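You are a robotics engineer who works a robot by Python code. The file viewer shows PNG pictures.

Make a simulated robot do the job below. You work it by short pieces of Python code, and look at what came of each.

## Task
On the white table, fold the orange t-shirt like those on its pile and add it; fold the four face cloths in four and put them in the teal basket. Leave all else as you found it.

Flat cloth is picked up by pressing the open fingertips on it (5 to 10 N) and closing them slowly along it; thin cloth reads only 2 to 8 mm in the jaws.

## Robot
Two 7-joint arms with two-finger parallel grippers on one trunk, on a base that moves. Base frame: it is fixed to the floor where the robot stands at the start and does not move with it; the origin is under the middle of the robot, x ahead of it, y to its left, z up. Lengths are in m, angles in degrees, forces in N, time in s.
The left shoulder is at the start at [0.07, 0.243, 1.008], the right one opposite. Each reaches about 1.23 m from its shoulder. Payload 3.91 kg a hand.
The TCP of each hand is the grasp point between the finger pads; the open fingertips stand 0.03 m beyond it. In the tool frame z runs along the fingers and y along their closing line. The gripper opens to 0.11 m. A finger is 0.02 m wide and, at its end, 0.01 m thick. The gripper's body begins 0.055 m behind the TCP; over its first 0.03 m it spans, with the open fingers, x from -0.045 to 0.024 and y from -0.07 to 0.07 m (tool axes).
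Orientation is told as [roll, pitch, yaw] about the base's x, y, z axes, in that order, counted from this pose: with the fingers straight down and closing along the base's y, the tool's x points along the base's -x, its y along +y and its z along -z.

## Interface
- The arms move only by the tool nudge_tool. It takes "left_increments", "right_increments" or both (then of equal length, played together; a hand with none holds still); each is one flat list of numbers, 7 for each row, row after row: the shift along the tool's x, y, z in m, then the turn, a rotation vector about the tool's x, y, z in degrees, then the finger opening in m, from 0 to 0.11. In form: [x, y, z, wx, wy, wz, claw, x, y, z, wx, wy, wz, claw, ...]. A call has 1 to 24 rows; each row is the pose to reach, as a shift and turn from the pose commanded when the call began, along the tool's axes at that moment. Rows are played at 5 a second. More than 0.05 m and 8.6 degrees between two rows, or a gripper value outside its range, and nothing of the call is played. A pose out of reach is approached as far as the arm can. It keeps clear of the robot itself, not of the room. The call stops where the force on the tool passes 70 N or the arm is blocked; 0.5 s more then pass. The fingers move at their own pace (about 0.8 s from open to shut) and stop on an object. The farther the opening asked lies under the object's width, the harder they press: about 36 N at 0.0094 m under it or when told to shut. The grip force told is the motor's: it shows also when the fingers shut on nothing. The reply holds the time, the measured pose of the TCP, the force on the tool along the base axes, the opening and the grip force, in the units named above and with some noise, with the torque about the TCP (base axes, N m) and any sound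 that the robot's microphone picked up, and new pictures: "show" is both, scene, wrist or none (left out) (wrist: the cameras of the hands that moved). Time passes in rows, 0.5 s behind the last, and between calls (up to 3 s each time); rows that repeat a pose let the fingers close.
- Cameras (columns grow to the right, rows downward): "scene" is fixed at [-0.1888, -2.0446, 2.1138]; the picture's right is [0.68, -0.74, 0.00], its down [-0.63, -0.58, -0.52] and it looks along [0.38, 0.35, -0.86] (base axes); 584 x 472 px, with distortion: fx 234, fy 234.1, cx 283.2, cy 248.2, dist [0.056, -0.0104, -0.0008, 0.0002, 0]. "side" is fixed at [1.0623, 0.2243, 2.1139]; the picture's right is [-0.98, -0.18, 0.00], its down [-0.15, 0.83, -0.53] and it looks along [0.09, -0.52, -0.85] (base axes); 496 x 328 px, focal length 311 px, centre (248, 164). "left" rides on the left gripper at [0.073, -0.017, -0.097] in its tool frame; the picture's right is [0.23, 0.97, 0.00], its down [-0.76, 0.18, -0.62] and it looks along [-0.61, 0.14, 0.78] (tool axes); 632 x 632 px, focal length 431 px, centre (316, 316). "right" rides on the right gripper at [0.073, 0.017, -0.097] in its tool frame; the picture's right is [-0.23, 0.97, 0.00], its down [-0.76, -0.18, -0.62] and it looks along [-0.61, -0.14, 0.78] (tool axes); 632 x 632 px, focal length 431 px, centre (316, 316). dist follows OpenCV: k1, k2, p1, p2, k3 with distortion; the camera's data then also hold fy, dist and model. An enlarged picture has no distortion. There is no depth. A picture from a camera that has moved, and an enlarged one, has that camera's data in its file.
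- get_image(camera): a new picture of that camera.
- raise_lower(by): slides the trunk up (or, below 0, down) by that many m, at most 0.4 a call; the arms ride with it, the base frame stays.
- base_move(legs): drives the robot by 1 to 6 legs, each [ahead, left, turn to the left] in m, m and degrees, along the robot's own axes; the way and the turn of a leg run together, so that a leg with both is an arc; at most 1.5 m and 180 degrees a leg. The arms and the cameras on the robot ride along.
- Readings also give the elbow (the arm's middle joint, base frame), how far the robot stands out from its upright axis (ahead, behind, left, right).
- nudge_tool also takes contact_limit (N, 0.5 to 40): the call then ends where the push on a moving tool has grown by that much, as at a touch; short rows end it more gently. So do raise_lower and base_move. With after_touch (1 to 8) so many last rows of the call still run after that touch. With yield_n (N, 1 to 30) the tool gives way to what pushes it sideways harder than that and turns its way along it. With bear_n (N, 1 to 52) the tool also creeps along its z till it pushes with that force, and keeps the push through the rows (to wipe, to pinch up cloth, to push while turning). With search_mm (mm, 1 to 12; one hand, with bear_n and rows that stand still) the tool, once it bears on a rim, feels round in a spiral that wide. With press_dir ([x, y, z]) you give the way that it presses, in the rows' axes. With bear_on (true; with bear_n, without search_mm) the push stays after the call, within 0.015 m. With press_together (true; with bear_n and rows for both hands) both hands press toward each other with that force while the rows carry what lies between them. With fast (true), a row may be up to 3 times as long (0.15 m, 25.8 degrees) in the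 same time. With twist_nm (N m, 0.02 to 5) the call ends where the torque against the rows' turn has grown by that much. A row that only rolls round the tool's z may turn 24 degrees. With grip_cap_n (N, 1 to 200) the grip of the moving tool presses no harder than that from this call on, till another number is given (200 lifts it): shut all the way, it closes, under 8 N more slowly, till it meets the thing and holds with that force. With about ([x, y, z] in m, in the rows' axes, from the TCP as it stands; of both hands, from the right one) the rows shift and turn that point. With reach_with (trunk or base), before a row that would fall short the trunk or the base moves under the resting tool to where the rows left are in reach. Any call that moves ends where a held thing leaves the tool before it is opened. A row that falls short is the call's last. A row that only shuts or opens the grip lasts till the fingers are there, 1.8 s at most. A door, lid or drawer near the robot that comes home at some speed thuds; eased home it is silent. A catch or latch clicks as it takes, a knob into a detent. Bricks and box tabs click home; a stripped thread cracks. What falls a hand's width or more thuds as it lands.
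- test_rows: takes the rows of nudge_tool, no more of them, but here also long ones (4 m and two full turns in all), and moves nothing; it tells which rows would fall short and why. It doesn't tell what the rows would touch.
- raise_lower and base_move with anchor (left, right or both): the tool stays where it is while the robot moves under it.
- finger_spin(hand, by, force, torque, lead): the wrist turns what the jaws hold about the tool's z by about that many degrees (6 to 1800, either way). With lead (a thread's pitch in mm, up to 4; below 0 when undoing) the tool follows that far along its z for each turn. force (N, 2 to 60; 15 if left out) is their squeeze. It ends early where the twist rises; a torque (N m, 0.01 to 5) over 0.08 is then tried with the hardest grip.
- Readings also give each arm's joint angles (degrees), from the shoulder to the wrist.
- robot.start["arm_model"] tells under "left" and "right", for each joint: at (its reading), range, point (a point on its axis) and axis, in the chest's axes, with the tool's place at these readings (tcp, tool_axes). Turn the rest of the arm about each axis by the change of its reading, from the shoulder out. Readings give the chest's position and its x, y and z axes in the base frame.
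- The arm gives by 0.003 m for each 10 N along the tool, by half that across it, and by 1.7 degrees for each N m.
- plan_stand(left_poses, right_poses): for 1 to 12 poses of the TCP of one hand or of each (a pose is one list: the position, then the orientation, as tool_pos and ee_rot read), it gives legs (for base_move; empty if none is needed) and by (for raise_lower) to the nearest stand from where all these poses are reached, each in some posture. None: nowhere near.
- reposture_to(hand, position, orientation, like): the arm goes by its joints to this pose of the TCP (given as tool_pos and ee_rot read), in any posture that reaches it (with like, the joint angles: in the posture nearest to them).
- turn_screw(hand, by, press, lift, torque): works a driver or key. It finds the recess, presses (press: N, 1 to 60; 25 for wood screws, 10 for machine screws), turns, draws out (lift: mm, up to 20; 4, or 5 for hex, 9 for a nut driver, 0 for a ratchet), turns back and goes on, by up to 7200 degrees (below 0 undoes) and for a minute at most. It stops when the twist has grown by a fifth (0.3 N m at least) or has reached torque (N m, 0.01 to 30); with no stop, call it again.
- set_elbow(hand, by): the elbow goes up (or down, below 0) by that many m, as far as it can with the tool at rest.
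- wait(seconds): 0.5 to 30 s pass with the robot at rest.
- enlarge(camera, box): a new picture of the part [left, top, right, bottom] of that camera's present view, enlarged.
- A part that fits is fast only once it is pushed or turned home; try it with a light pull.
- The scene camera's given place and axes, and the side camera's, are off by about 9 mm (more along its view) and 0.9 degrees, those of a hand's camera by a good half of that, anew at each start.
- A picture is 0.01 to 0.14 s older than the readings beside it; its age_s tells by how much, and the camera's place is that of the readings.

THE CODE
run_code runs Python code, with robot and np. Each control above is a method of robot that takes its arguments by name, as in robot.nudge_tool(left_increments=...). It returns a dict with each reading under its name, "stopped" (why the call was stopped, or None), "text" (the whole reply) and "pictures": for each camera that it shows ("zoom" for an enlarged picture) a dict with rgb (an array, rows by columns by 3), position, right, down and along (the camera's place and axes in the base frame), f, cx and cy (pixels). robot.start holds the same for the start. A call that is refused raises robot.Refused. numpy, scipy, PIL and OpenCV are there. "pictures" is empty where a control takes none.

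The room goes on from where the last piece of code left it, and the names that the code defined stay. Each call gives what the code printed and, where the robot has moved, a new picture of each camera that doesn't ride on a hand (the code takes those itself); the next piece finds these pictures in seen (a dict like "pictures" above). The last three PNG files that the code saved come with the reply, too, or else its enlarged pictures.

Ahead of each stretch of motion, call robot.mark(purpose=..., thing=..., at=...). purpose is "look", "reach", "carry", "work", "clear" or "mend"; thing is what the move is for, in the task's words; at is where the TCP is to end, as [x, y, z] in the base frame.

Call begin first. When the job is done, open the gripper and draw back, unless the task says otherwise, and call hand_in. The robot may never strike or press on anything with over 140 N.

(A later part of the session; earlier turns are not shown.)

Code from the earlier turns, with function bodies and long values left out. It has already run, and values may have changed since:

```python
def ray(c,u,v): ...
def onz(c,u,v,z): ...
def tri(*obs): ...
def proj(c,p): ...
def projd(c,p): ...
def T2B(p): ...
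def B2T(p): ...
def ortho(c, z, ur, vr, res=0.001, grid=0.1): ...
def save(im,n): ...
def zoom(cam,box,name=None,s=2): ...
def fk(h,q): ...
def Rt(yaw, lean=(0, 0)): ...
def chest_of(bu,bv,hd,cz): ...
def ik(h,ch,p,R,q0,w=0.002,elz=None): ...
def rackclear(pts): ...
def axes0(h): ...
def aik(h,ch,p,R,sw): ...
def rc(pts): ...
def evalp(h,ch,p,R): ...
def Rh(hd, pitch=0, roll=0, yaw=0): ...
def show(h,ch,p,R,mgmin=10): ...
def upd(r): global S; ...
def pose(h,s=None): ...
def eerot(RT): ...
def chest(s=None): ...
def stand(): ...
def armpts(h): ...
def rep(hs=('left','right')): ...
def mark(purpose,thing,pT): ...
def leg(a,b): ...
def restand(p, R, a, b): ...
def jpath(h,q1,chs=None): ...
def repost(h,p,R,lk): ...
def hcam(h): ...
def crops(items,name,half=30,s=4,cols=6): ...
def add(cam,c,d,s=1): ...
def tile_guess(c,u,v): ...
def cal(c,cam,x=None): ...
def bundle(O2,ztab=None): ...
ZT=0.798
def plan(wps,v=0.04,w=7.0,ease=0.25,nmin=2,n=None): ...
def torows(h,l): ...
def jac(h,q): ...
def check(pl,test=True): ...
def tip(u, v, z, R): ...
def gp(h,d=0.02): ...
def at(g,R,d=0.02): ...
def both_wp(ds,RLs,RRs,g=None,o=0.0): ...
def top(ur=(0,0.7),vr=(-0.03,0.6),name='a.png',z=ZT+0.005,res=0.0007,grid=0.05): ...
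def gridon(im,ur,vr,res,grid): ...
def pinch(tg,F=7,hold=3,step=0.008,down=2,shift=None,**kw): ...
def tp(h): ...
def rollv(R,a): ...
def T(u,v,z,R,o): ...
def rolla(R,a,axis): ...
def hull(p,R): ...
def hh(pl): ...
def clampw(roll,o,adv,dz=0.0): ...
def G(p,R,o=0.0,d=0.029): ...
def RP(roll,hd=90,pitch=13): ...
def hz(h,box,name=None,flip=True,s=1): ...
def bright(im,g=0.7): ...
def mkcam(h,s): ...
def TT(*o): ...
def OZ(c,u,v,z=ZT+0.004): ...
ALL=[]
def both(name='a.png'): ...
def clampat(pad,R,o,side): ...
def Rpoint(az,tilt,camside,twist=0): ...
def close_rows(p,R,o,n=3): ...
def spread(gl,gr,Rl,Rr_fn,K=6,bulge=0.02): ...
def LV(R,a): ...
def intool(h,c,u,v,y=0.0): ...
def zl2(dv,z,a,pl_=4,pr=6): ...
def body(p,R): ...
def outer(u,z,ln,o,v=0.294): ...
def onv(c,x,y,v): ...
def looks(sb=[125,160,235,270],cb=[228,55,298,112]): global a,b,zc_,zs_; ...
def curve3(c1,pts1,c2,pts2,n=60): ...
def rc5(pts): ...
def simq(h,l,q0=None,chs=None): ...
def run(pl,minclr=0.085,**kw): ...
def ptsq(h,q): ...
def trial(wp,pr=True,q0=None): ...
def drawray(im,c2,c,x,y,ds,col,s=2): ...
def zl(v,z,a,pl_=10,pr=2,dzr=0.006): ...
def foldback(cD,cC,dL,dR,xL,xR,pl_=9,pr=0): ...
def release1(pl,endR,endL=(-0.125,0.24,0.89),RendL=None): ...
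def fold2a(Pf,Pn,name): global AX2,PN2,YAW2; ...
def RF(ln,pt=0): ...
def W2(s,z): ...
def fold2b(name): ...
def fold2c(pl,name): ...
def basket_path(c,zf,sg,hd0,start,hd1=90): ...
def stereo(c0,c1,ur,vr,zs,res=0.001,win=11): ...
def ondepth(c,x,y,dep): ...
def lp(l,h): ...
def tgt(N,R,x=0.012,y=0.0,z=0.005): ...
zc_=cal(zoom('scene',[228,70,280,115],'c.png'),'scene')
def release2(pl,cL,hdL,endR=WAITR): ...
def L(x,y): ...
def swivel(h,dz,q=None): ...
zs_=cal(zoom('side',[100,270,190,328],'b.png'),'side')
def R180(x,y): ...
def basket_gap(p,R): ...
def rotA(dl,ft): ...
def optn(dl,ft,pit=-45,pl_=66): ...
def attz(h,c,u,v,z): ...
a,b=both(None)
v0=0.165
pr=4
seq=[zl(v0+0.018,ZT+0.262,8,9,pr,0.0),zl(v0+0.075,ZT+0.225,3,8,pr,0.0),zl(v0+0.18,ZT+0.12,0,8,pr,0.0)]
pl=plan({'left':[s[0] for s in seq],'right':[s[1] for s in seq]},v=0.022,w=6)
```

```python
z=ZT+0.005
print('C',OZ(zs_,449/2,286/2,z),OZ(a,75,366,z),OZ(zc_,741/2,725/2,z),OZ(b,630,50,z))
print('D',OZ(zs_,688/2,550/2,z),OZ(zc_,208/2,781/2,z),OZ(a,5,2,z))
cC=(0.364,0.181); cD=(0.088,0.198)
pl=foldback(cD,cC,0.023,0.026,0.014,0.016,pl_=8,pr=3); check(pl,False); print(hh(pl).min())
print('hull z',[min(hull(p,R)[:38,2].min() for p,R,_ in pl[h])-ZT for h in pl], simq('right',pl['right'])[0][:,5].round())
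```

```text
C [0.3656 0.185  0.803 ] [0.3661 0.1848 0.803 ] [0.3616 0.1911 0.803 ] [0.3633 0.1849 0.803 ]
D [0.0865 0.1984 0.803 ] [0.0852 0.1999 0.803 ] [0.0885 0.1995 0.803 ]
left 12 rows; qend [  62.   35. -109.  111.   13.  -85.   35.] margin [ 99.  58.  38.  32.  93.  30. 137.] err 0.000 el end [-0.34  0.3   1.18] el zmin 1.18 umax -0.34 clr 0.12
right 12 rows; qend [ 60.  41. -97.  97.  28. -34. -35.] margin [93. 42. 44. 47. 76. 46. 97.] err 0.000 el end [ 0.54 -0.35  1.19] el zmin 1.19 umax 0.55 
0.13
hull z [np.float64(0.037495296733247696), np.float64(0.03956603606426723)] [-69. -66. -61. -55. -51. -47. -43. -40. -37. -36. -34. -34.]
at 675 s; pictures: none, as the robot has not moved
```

```python
cC=(0.365,0.185); cD=(0.087,0.199)
pl=foldback(cD,cC,0.023,0.026,0.014,0.016,pl_=8,pr=3); assert hh(pl).min()>0.06
mark('work','pink face cloth',pl['right'][-1][0]); run(pl); PL1=pl; rep(); looks([150,170,260,270],[228,70,290,120])
```

```text
left p [0.099  0.2012 0.8443] z [ 0.17  0.66 -0.73] y [0.04 0.74 0.67] open 0.0028 grip 36.1 F [-0.2  1.6 -0.1] q [  62.   35. -108.  112.   12.  -86.   35.] el [-0.34  0.29  1.18] clr 0.18
right p [0.3504 0.1917 0.8446] z [-0.02  0.67 -0.74] y [-0.04 -0.74 -0.67] open 0.0031 grip 14.2 F [-0.8  0.8 -0.2] q [ 60.  41. -96.  98.  28. -34. -37.] el [ 0.54 -0.36  1.19] 
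t 678.8 stopped None stand [-0.177 -0.397 55.6  ] chest z 1.4122 []
at 679 s; pictures: scene, side, a.png, b.png, c.png
```

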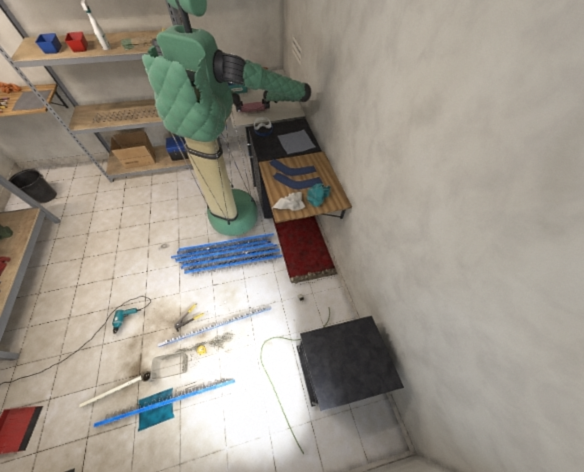

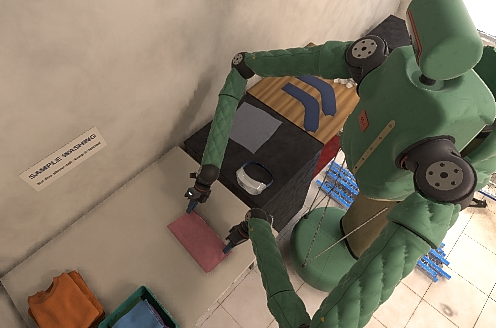

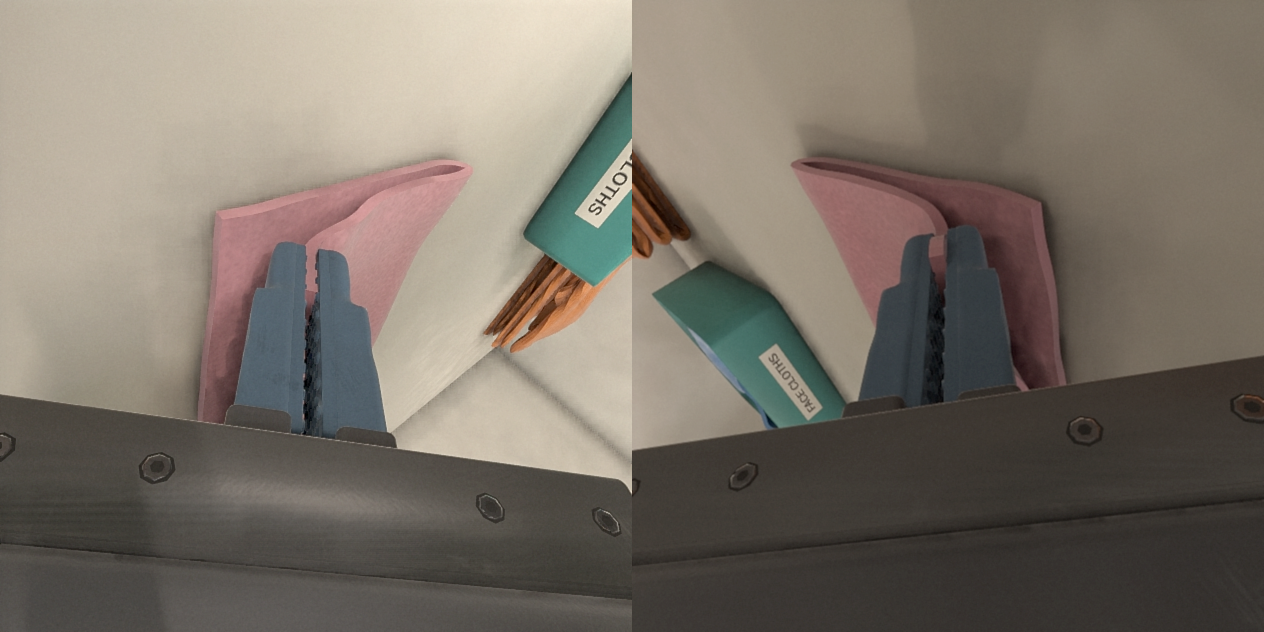

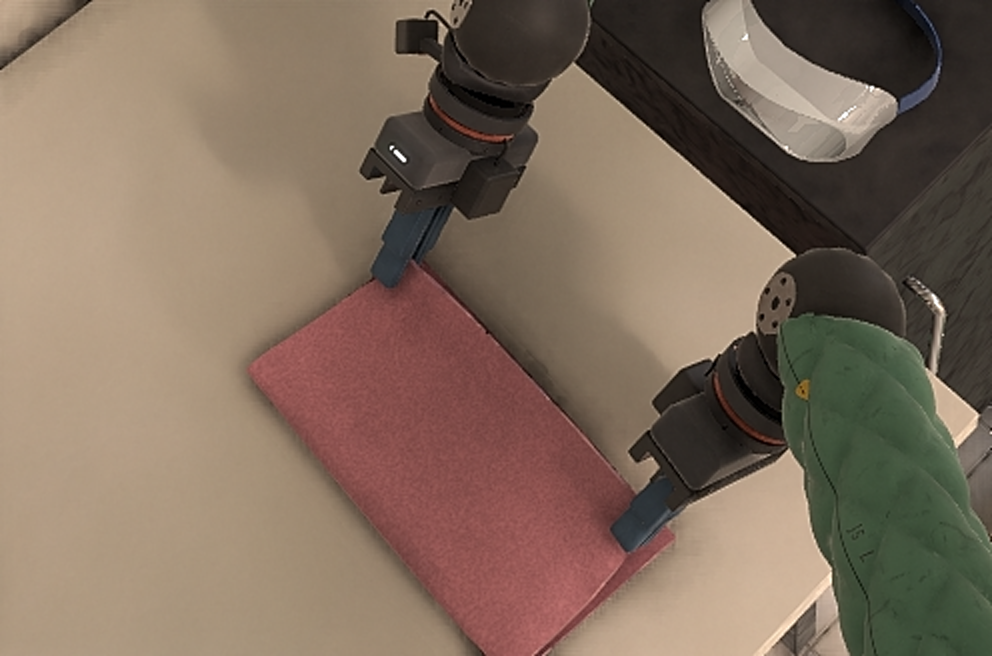

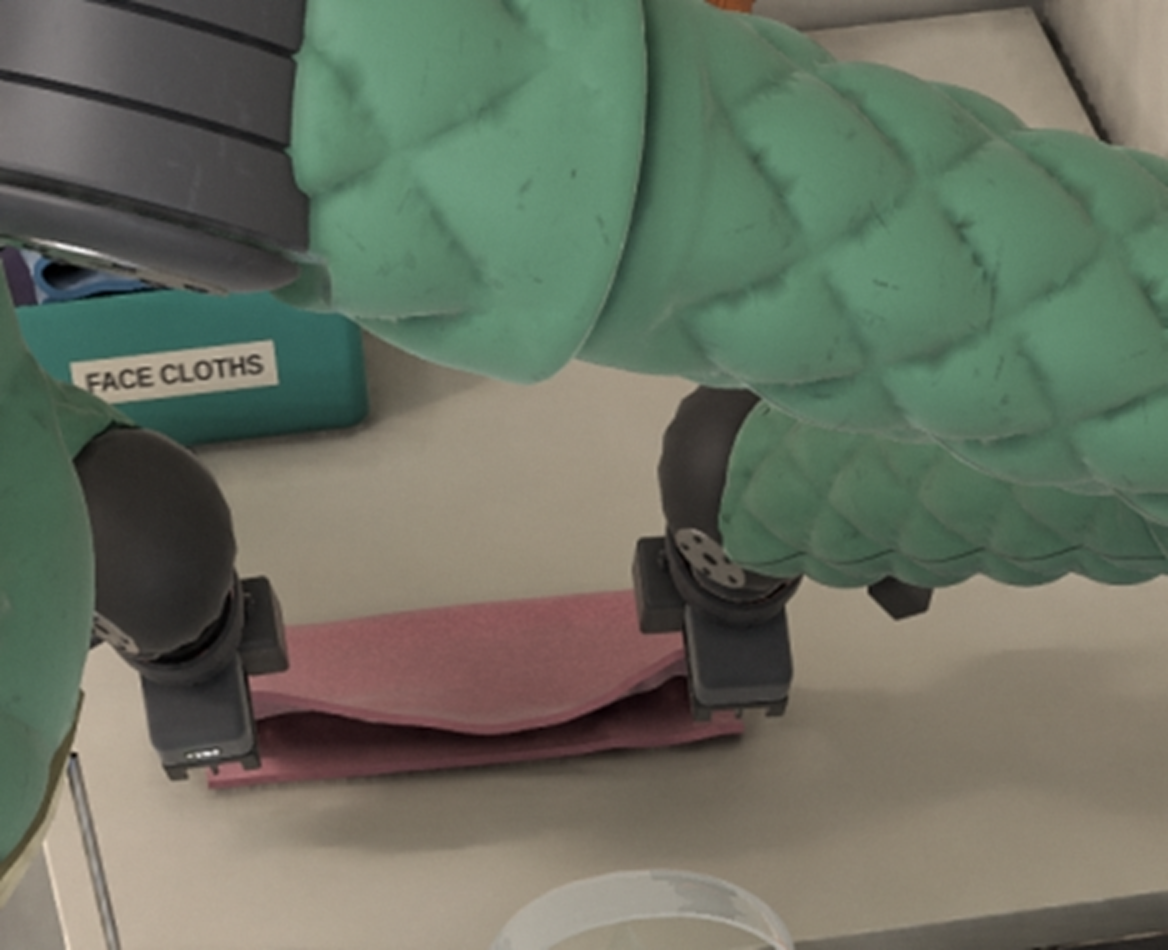

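```python
pl=release2(PL1,(0.224,0.262,0.865),87,G((0.43,0.17,0.93),Rh(156,45),0.036)); check(pl,False); assert hh(pl).min()>0.06
print(max(hull(p,R)[:,0].max() for p,R,_ in pl['right']))
mark('clear','pink face cloth',pl['left'][-1][0]); run(pl); rep(); looks([150,170,260,280],[228,70,290,120])
```

```text
left 20 rows; qend [ 50.  25. -69.  88.  55. -91.  88.] margin [108.  48.  39.  27. 109.  23.  84.] err 0.000 el end [-0.28  0.24  1.1 ] el zmin 1.10 umax -0.28 clr 0.18
right 20 rows; qend [ 70.  44. -95.  81. 128. -55. -86.] margin [94. 64. 40. 41. 36. 60. 86.] err 0.000 el end [ 0.57 -0.36  1.27] el zmin 1.19 umax 0.58 
0.6351223748588268
left p [0.224  0.2622 0.8941] z [ 0. -0. -1.] y [-1.    0.05 -0.  ] open 0.0707 grip 0.0 F [ 0.3  0.8 -0.4] q [ 50.  26. -69.  90.  55. -90.  89.] el [-0.28  0.24  1.1 ] clr 0.23
right p [0.4489 0.1623 0.9501] z [-0.65  0.29 -0.71] y [-0.4  -0.91 -0.  ] open 0.036 grip 0.1 F [-1.3  1.6  0.8] q [ 70.  45. -95.  83. 126. -55. -84.] el [ 0.58 -0.36  1.27] 
t 683.5 stopped None stand [-0.177 -0.397 55.6  ] chest z 1.4121 []
at 684 s; pictures: scene, side, a.png, b.png, c.png
```

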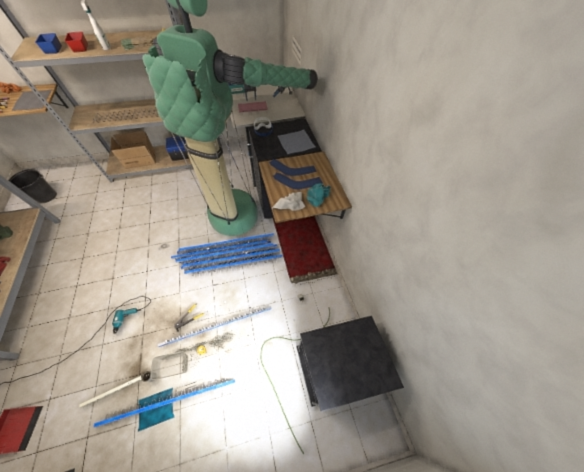

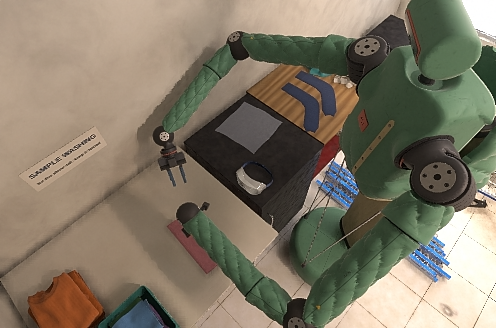

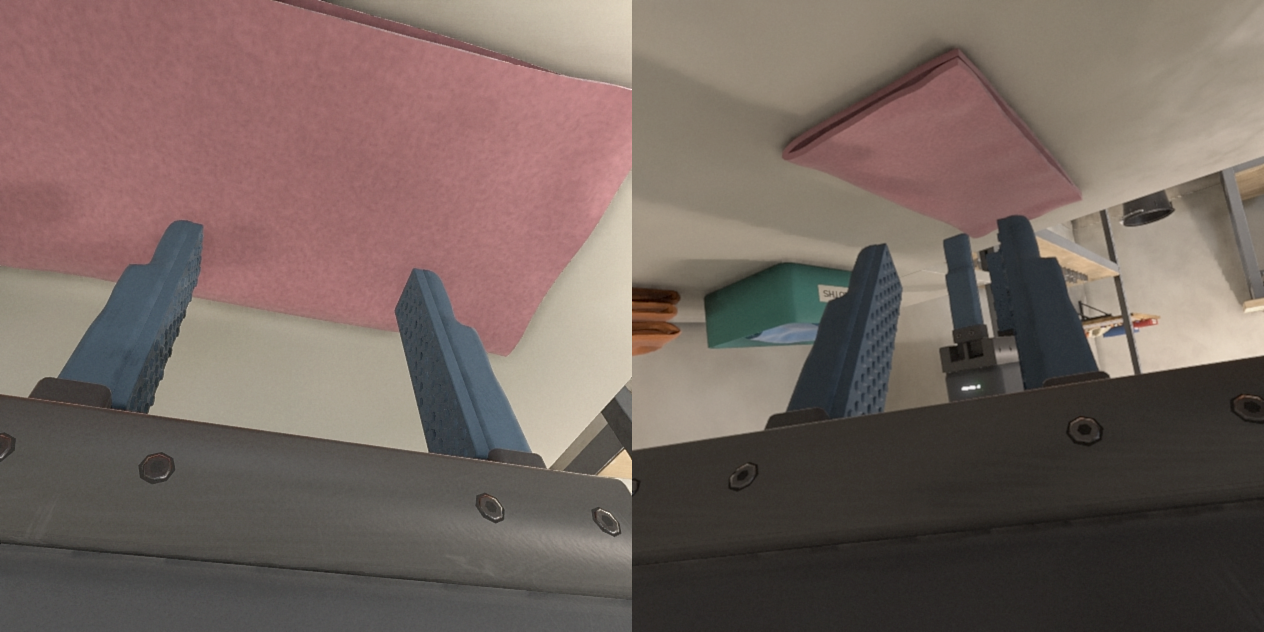

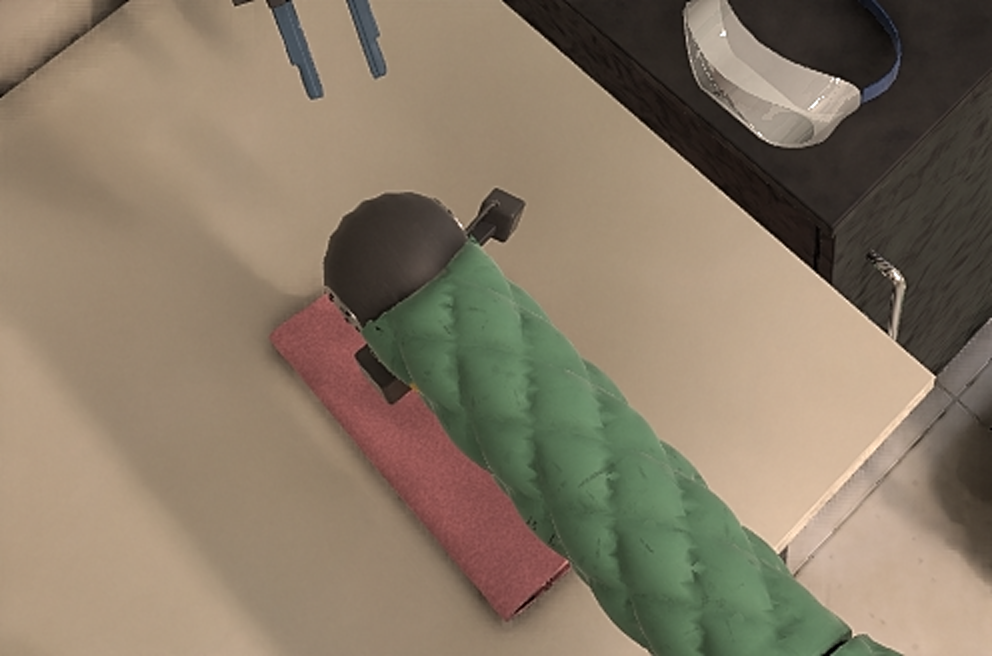

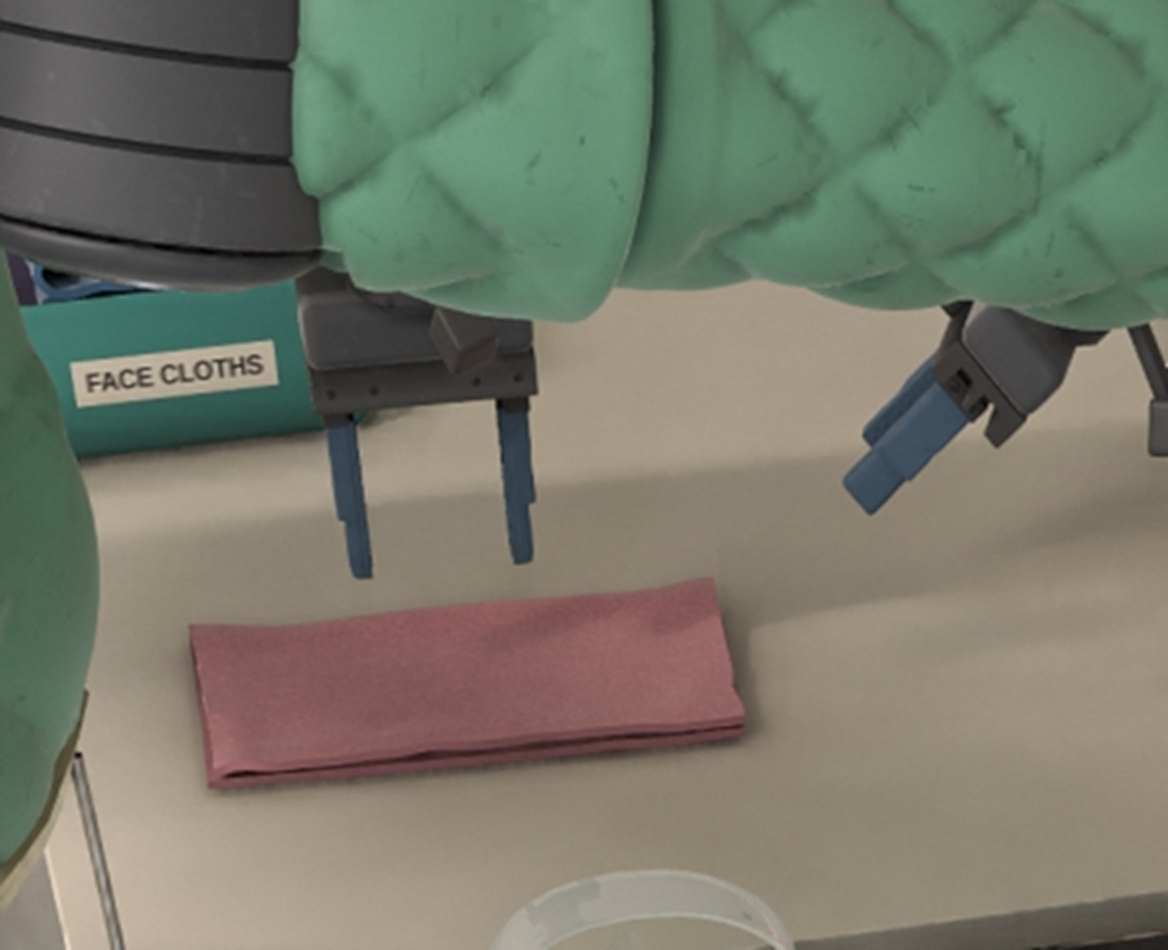

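```python
print('far -v',OZ(b,959-632,57,ZT+0.011),OZ(b,957-632,50,ZT+0.004),'far +v',OZ(zs_,270/2,340/2,ZT+0.010),OZ(b,784-632,156,ZT+0.010),OZ(b,870-632,107,ZT+0.011))
print('near -v',TT((b,1081-632,196),(zc_,211/2,778/2)),'near +v',OZ(zs_,506/2,619/2,ZT+0.01),OZ(a,508,355,ZT+0.014),OZ(a,560,275,ZT+0.012),OZ(a,630,170,ZT+0.011))
print('-v edge',OZ(a,278,2,ZT+0.011),OZ(a,630,90,ZT+0.011),'crease',OZ(a,5,268,ZT+0.012),OZ(a,350,325,ZT+0.012))
def pic(t,i): return min(ALL,key=lambda x:abs(x[0]-t))[i]
l606=pic(606,1); r641=pic(641,2); r628=pic(628,2); l584=pic(584,1); l582=pic(582,1)
print('blue corners')
print('+u+v',TT((l606,461,256),(r641,737-632,110)),'-u+v',TT((l606,573,237),(r641,651-632,175)),'-u-v',TT((l606,579,170),(r641,685-632,248)),'+u-v',TT((l606,451,184),(r641,787-632,198)))
zs2=cal(zoom('side',[95,278,185,328],'b.png'),'side')
```

```text
far -v [0.3652 0.1818 0.809 ] [0.3621 0.1836 0.802 ] far +v [0.3721 0.3227 0.808 ] [0.3717 0.319  0.808 ] [0.3688 0.242  0.809 ]
near -v (array([0.0871, 0.197 , 0.8046]), [0.0011, 0.0011]) near +v [0.0962 0.3335 0.808 ] [0.0949 0.3318 0.812 ] [0.0928 0.2771 0.81  ] [0.0908 0.223  0.809 ]
-v edge [0.2467 0.1928 0.809 ] [0.1103 0.1952 0.809 ] crease [0.3653 0.3228 0.81  ] [0.1892 0.3279 0.81  ]
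blue corners
+u+v (array([0.1857, 0.6999, 0.8652]), [0.0006, 0.0006]) -u+v (array([0.0489, 0.6814, 0.8767]), [0.0023, 0.0023]) -u-v (array([0.052 , 0.5674, 0.8768]), [0.001, 0.001]) +u-v (array([0.1842, 0.5727, 0.8468]), [0.0032, 0.0032])
at 684 s; pictures: b.png
```

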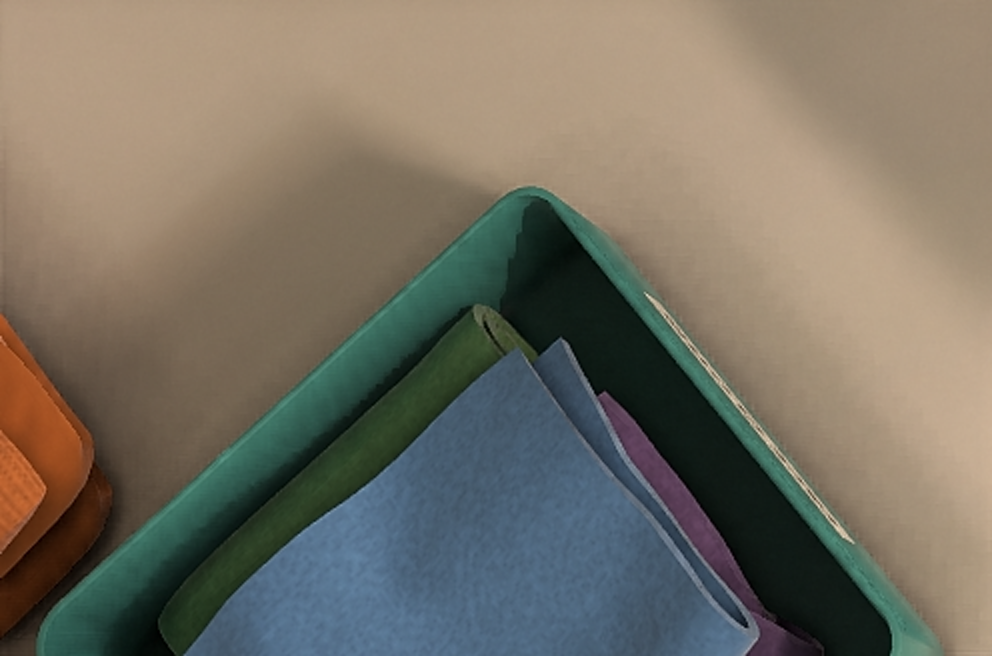

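```python
R=Rh(87.4); pp=tip(0.2268,0.258,ZT+0.010,R)
mark('reach','pink face cloth',pp); r=pinch({'left':(pp,R)},F=8,down=4); rep(['left']); looks([150,170,260,280],[228,70,290,120])
```

```text
left p [0.227  0.2577 0.838 ] z [ 0.  0. -1.] y [-1.    0.05  0.  ] open 0.0115 grip 36.4 F [-0.1  1.2  8.8] q [ 48.  24. -70.  86.  52. -87.  87.] el [-0.27  0.22  1.08] clr 0.24
t 688.8 stopped None stand [-0.177 -0.397 55.6  ] chest z 1.4121 []
at 689 s; pictures: scene, side, a.png, b.png, c.png
```

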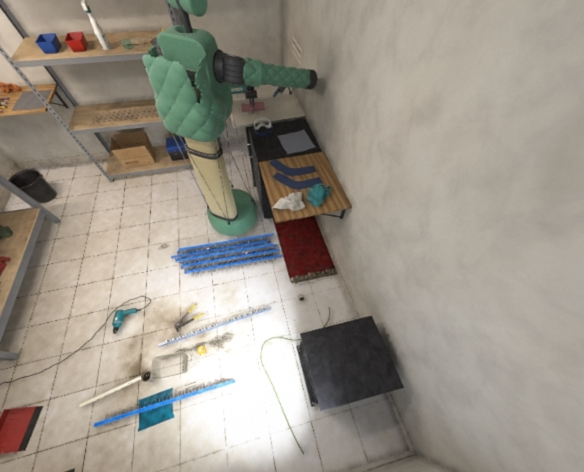

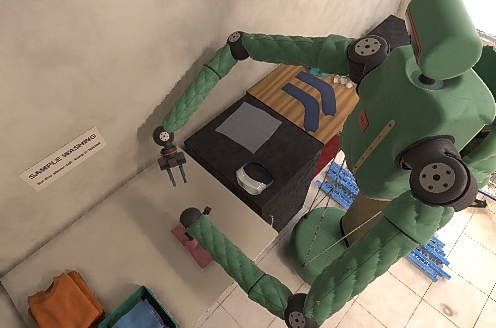

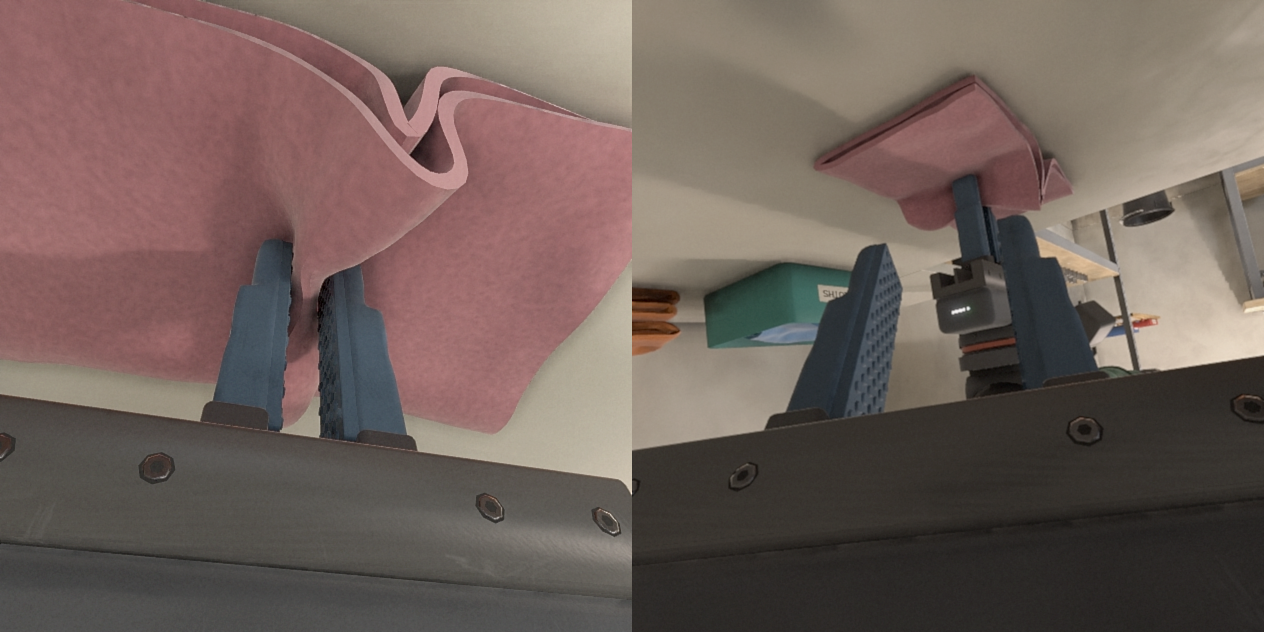

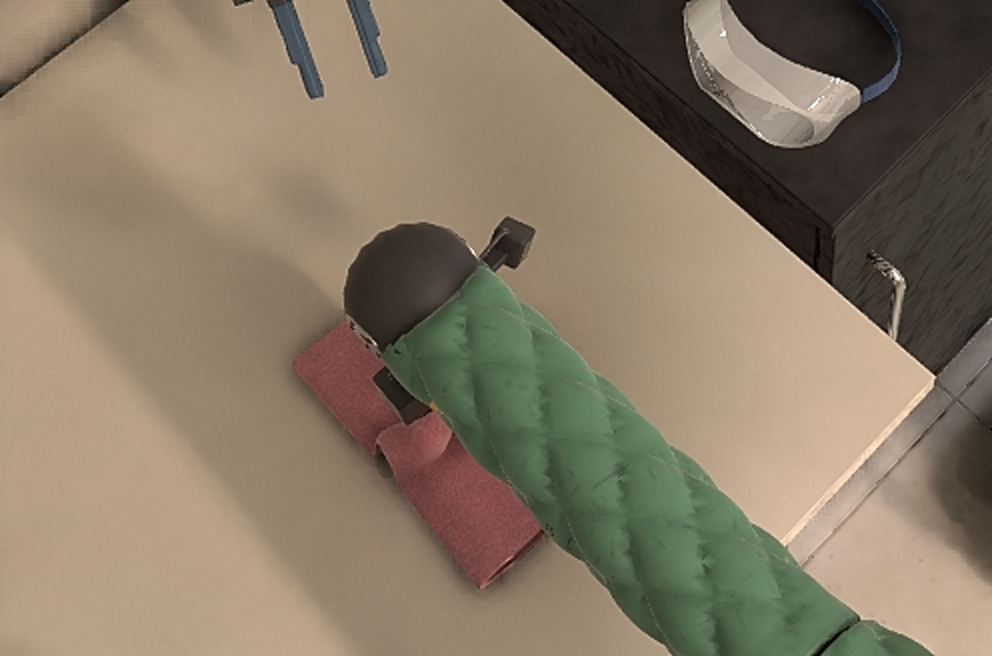

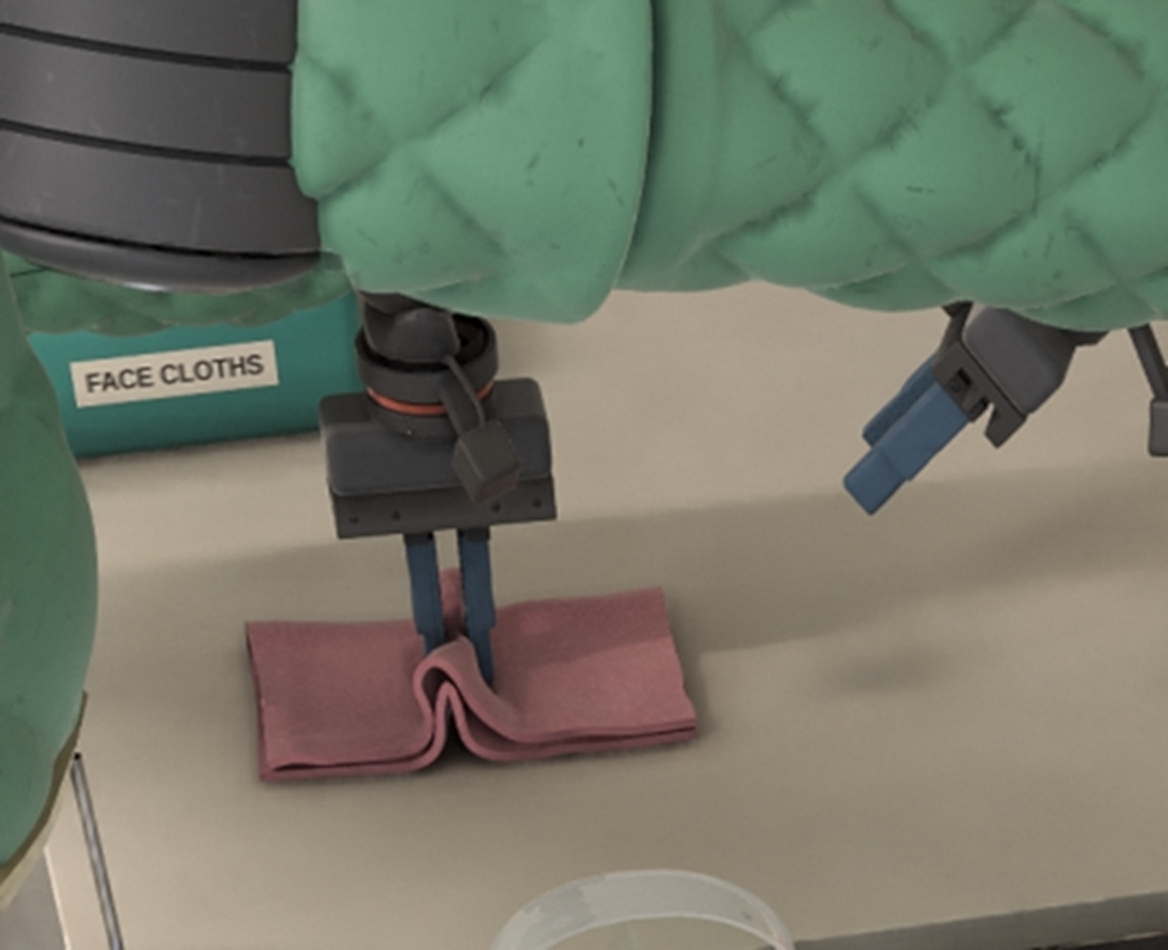

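```python
w={'left':[G((0.227,0.262,0.885),LV(Rh(92),2)),G((0.21,0.31,0.965),LV(Rh(118),9)),G((0.165,0.395,0.988),LV(Rh(152),15)),G((0.132,0.47,0.982),LV(Rh(179),17))]}
pl=plan(w,v=0.028,w=6.8); check(pl,False); assert hh(pl).min()>0.06
sw=[G((0.13,0.52,0.962),LV(Rh(180),17)),G((0.13,0.57,0.945),LV(Rh(180),14)),G((0.13,0.61,0.932),LV(Rh(180),10)),G((0.13,0.648,0.912),LV(Rh(180),4)),G((0.13,0.668,0.897),LV(Rh(180),0))]
check(plan({'left':w['left']+sw},v=0.028,w=6.8))
```

```text
left 20 rows; qend [ 47.  31. -48.  89.  36. -98. 161.] margin [113.  47.  78.  49. 111.  15.  11.] err 0.000 el end [-0.33  0.25  1.1 ] el zmin 1.08 umax -0.27 clr 0.16
left 30 rows; qend [ 64.  15. -45.  27.  47. -83. 129.] margin [106.  38.  77.  25. 111.  15.  12.] err 0.000 el end [-0.16  0.27  1.2 ] el zmin 1.08 umax -0.16 clr 0.14
every row is in reach
at 689 s; pictures: scene, side
```

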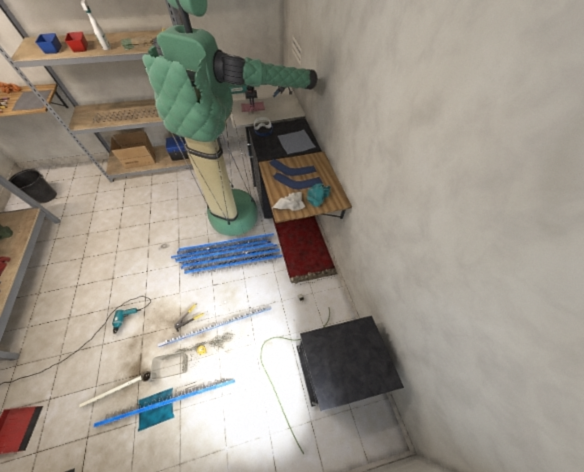

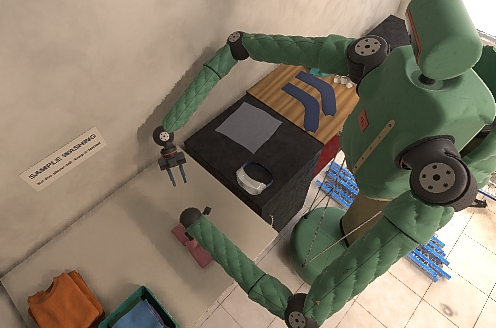

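```python
w['left'][-1]=G((0.132,0.47,0.982),LV(Rh(176),17)); pl=plan(w,v=0.028,w=6.8)
mark('carry','pink face cloth',sw[-1][0]); run(pl); rep(['left']); looks([125,245,215,328],[220,65,270,105])
```

```text
left p [0.1315 0.4623 1.0061] z [-0.    0.29 -0.96] y [-0.07 -0.95 -0.29] open 0.0096 grip 30.2 F [ 0.1  1.  -0.7] q [ 47.  32. -48.  90.  36. -98. 158.] el [-0.34  0.25  1.11] clr 0.18
t 693.2 stopped None stand [-0.177 -0.397 55.6  ] chest z 1.412 []
at 694 s; pictures: scene, side, a.png, b.png, c.png
```

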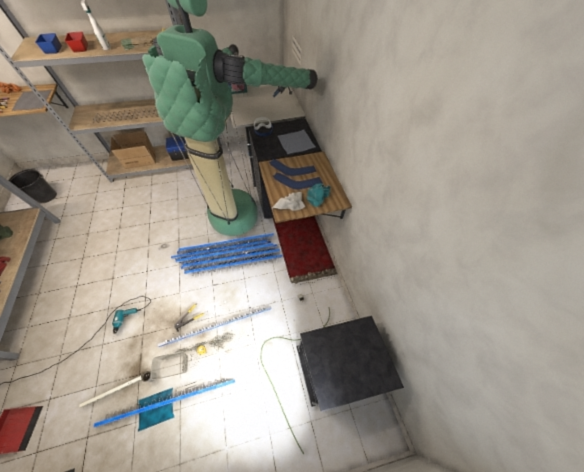

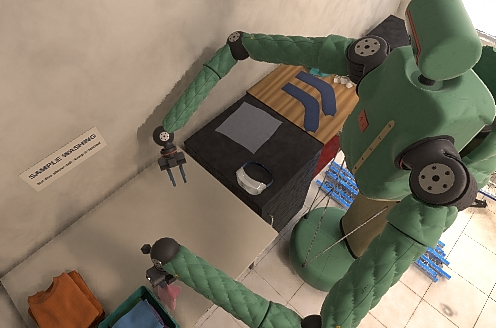

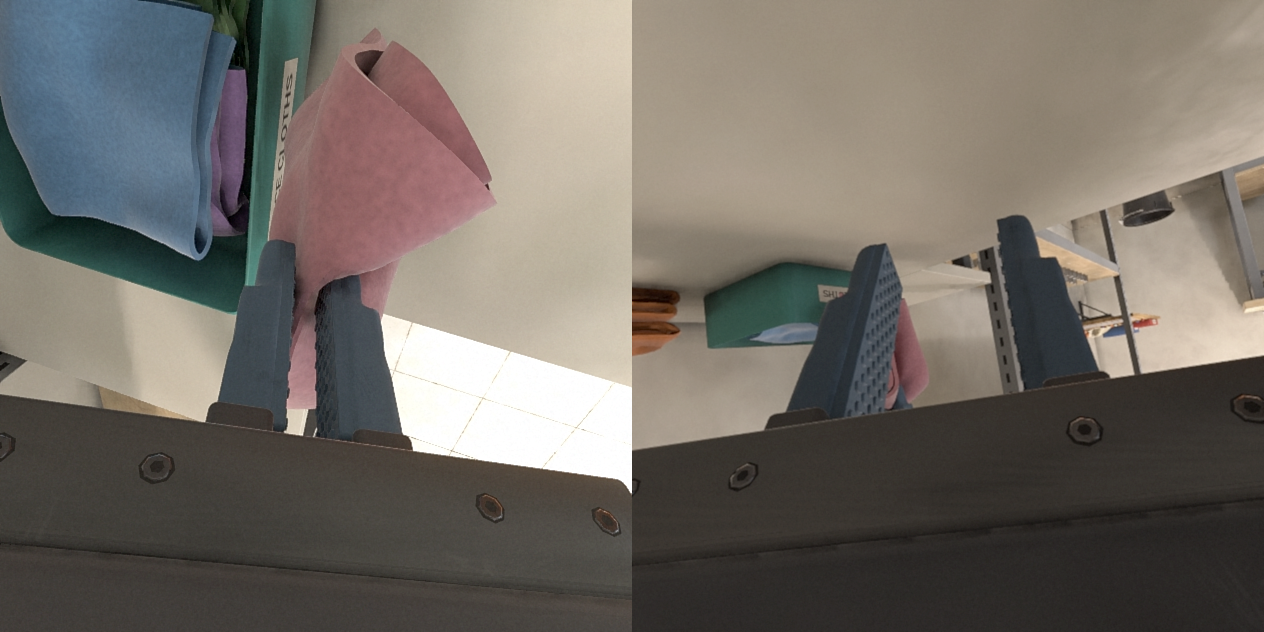

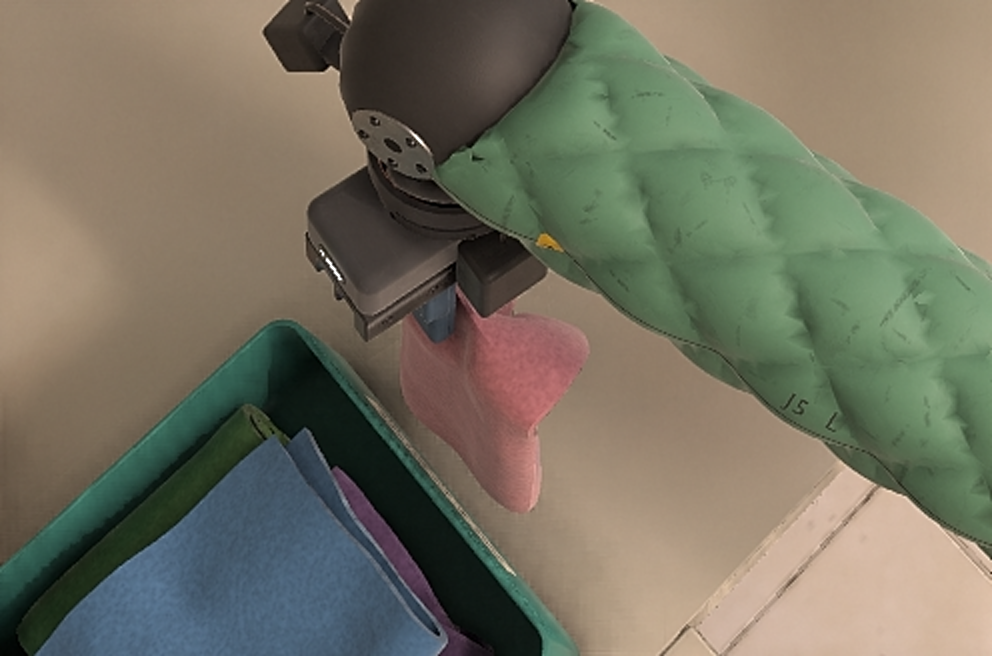

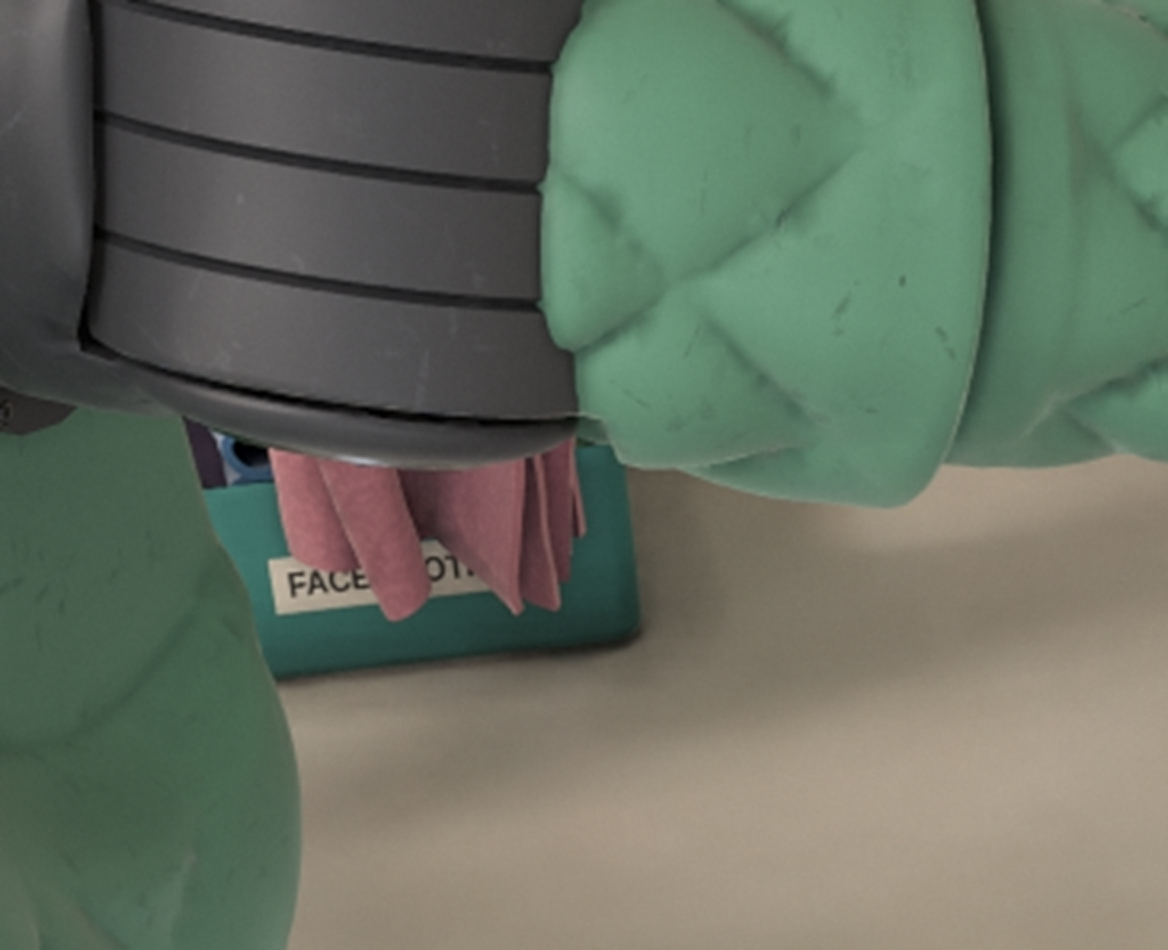

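```python
sw=[G((0.13,0.515,0.952),LV(Rh(179),14)),G((0.13,0.565,0.936),LV(Rh(180),10)),G((0.13,0.61,0.926),LV(Rh(180),5))]
pl=plan({'left':sw},v=0.015,w=5); check(pl,False)
mark('carry','pink face cloth',G((0.13,0.668,0.897),Rh(180))[0]); run(pl); rep(['left']); a,b=both('a.png'); c3=hz('right',[70,250,230,390],'c.png',s=1.5)
```

```text
left 13 rows; qend [ 55.  24. -45.  56.  44. -90. 143.] margin [113.  47.  99.  54. 120.  18.  15.] err 0.000 el end [-0.25  0.27  1.14] el zmin 1.10 umax -0.25 clr 0.14
left p [0.13   0.6072 0.9549] z [ 0.    0.09 -1.  ] y [ 0.01 -1.   -0.09] open 0.0096 grip 29.7 F [-0.1  0.8 -0.5] q [ 55.  25. -45.  58.  45. -90. 144.] el [-0.26  0.27  1.14] clr 0.15
t 697.1 stopped None stand [-0.177 -0.397 55.6  ] chest z 1.413 []
at 697 s; pictures: scene, side, a.png, c.png
```

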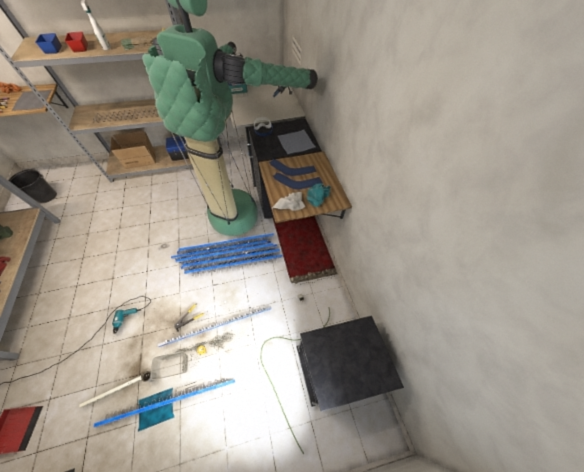

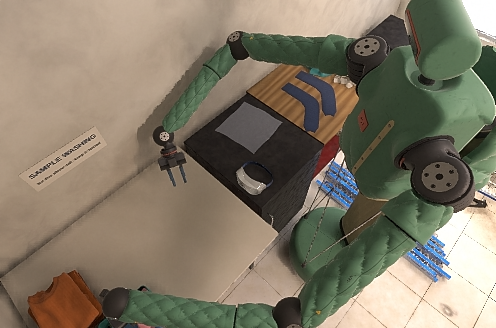

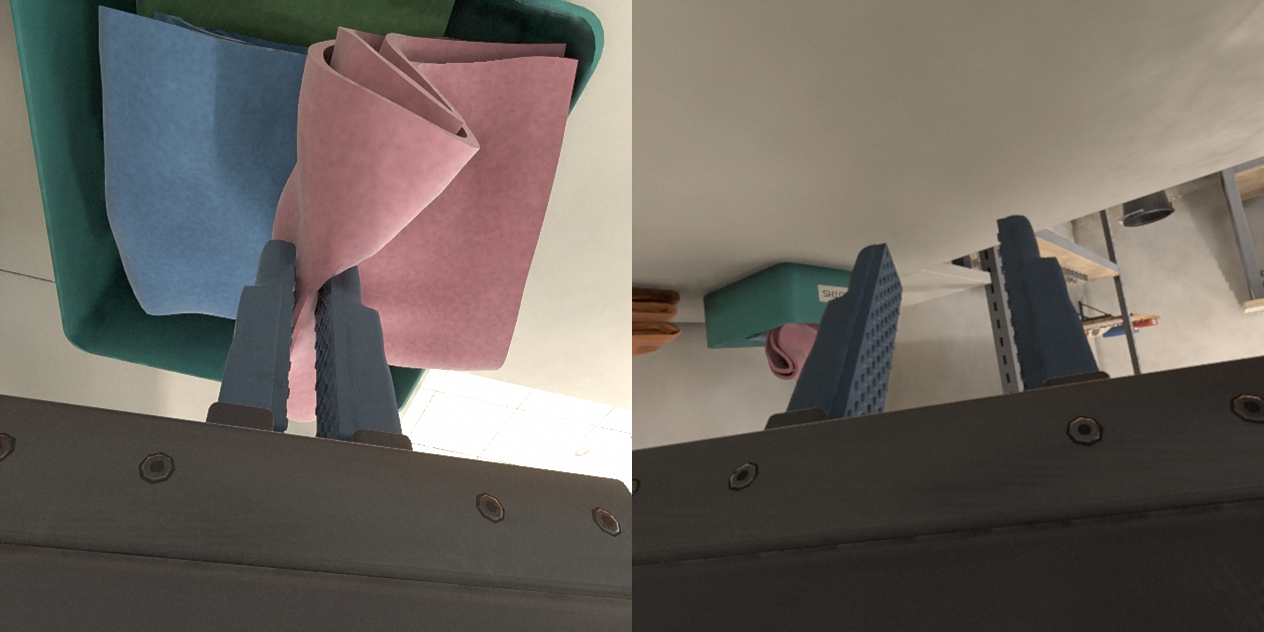

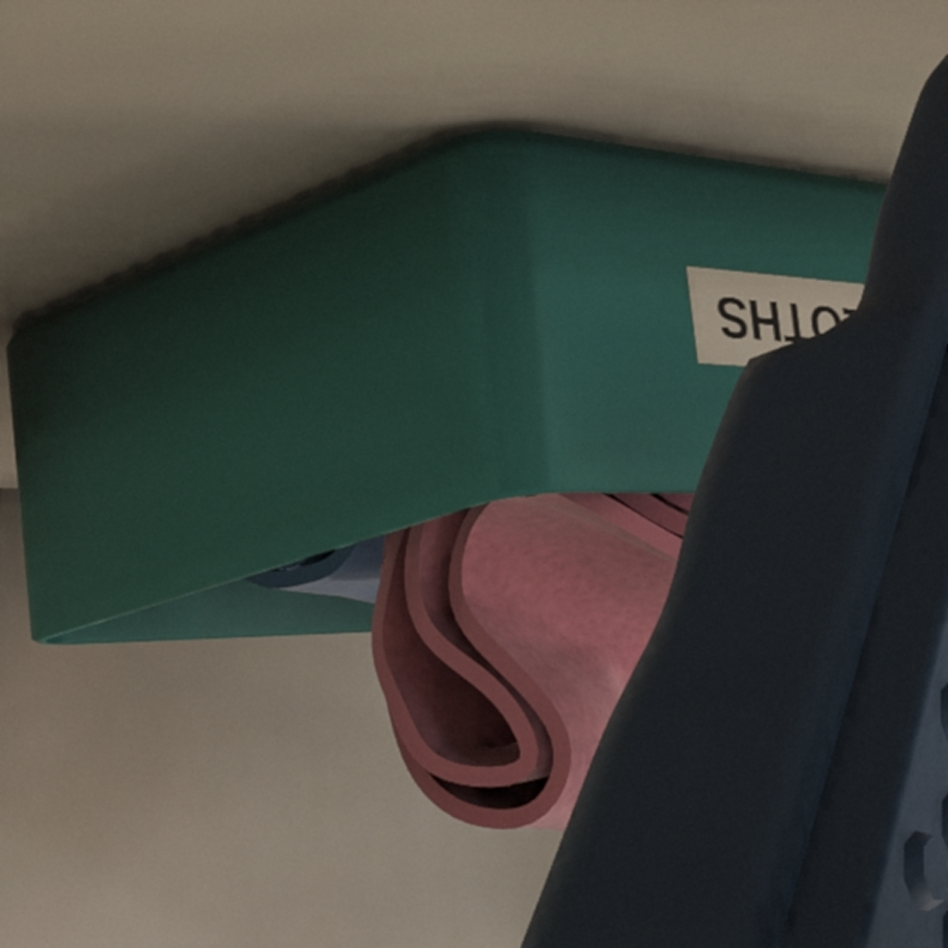

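```python
for z in (0.865,0.88,0.895): print(z,OZ(a,577,60,z),OZ(a,565,45,z),OZ(a,503,368,z),OZ(a,540,215,z))
print('rim',OZ(a,603,40,0.88),OZ(a,400,410,0.88),OZ(a,65,345,0.88),OZ(a,15,10,0.88))
print('blue',OZ(a,99,6,0.866),OZ(a,147,313,0.877),OZ(a,105,200,0.875))
c1=hz('left',[290,0,632,400],'b.png',s=1.6)
```

```text
0.865 [0.2084 0.5324 0.865 ] [0.2116 0.5391 0.865 ] [0.061  0.4827 0.865 ] [0.151  0.5129 0.865 ]
0.88 [0.2085 0.5391 0.88  ] [0.2113 0.5453 0.88  ] [0.0727 0.4933 0.88  ] [0.1556 0.5212 0.88  ]
0.895 [0.2085 0.5458 0.895 ] [0.2111 0.5515 0.895 ] [0.0845 0.504  0.895 ] [0.1602 0.5294 0.895 ]
rim [0.2155 0.5344 0.88  ] [0.0238 0.5331 0.88  ] [0.0158 0.7299 0.88  ] [0.1757 0.7292 0.88  ]
blue [0.182  0.7067 0.866 ] [0.0508 0.6847 0.877 ] [0.1096 0.7045 0.875 ]
at 697 s; pictures: b.png
```

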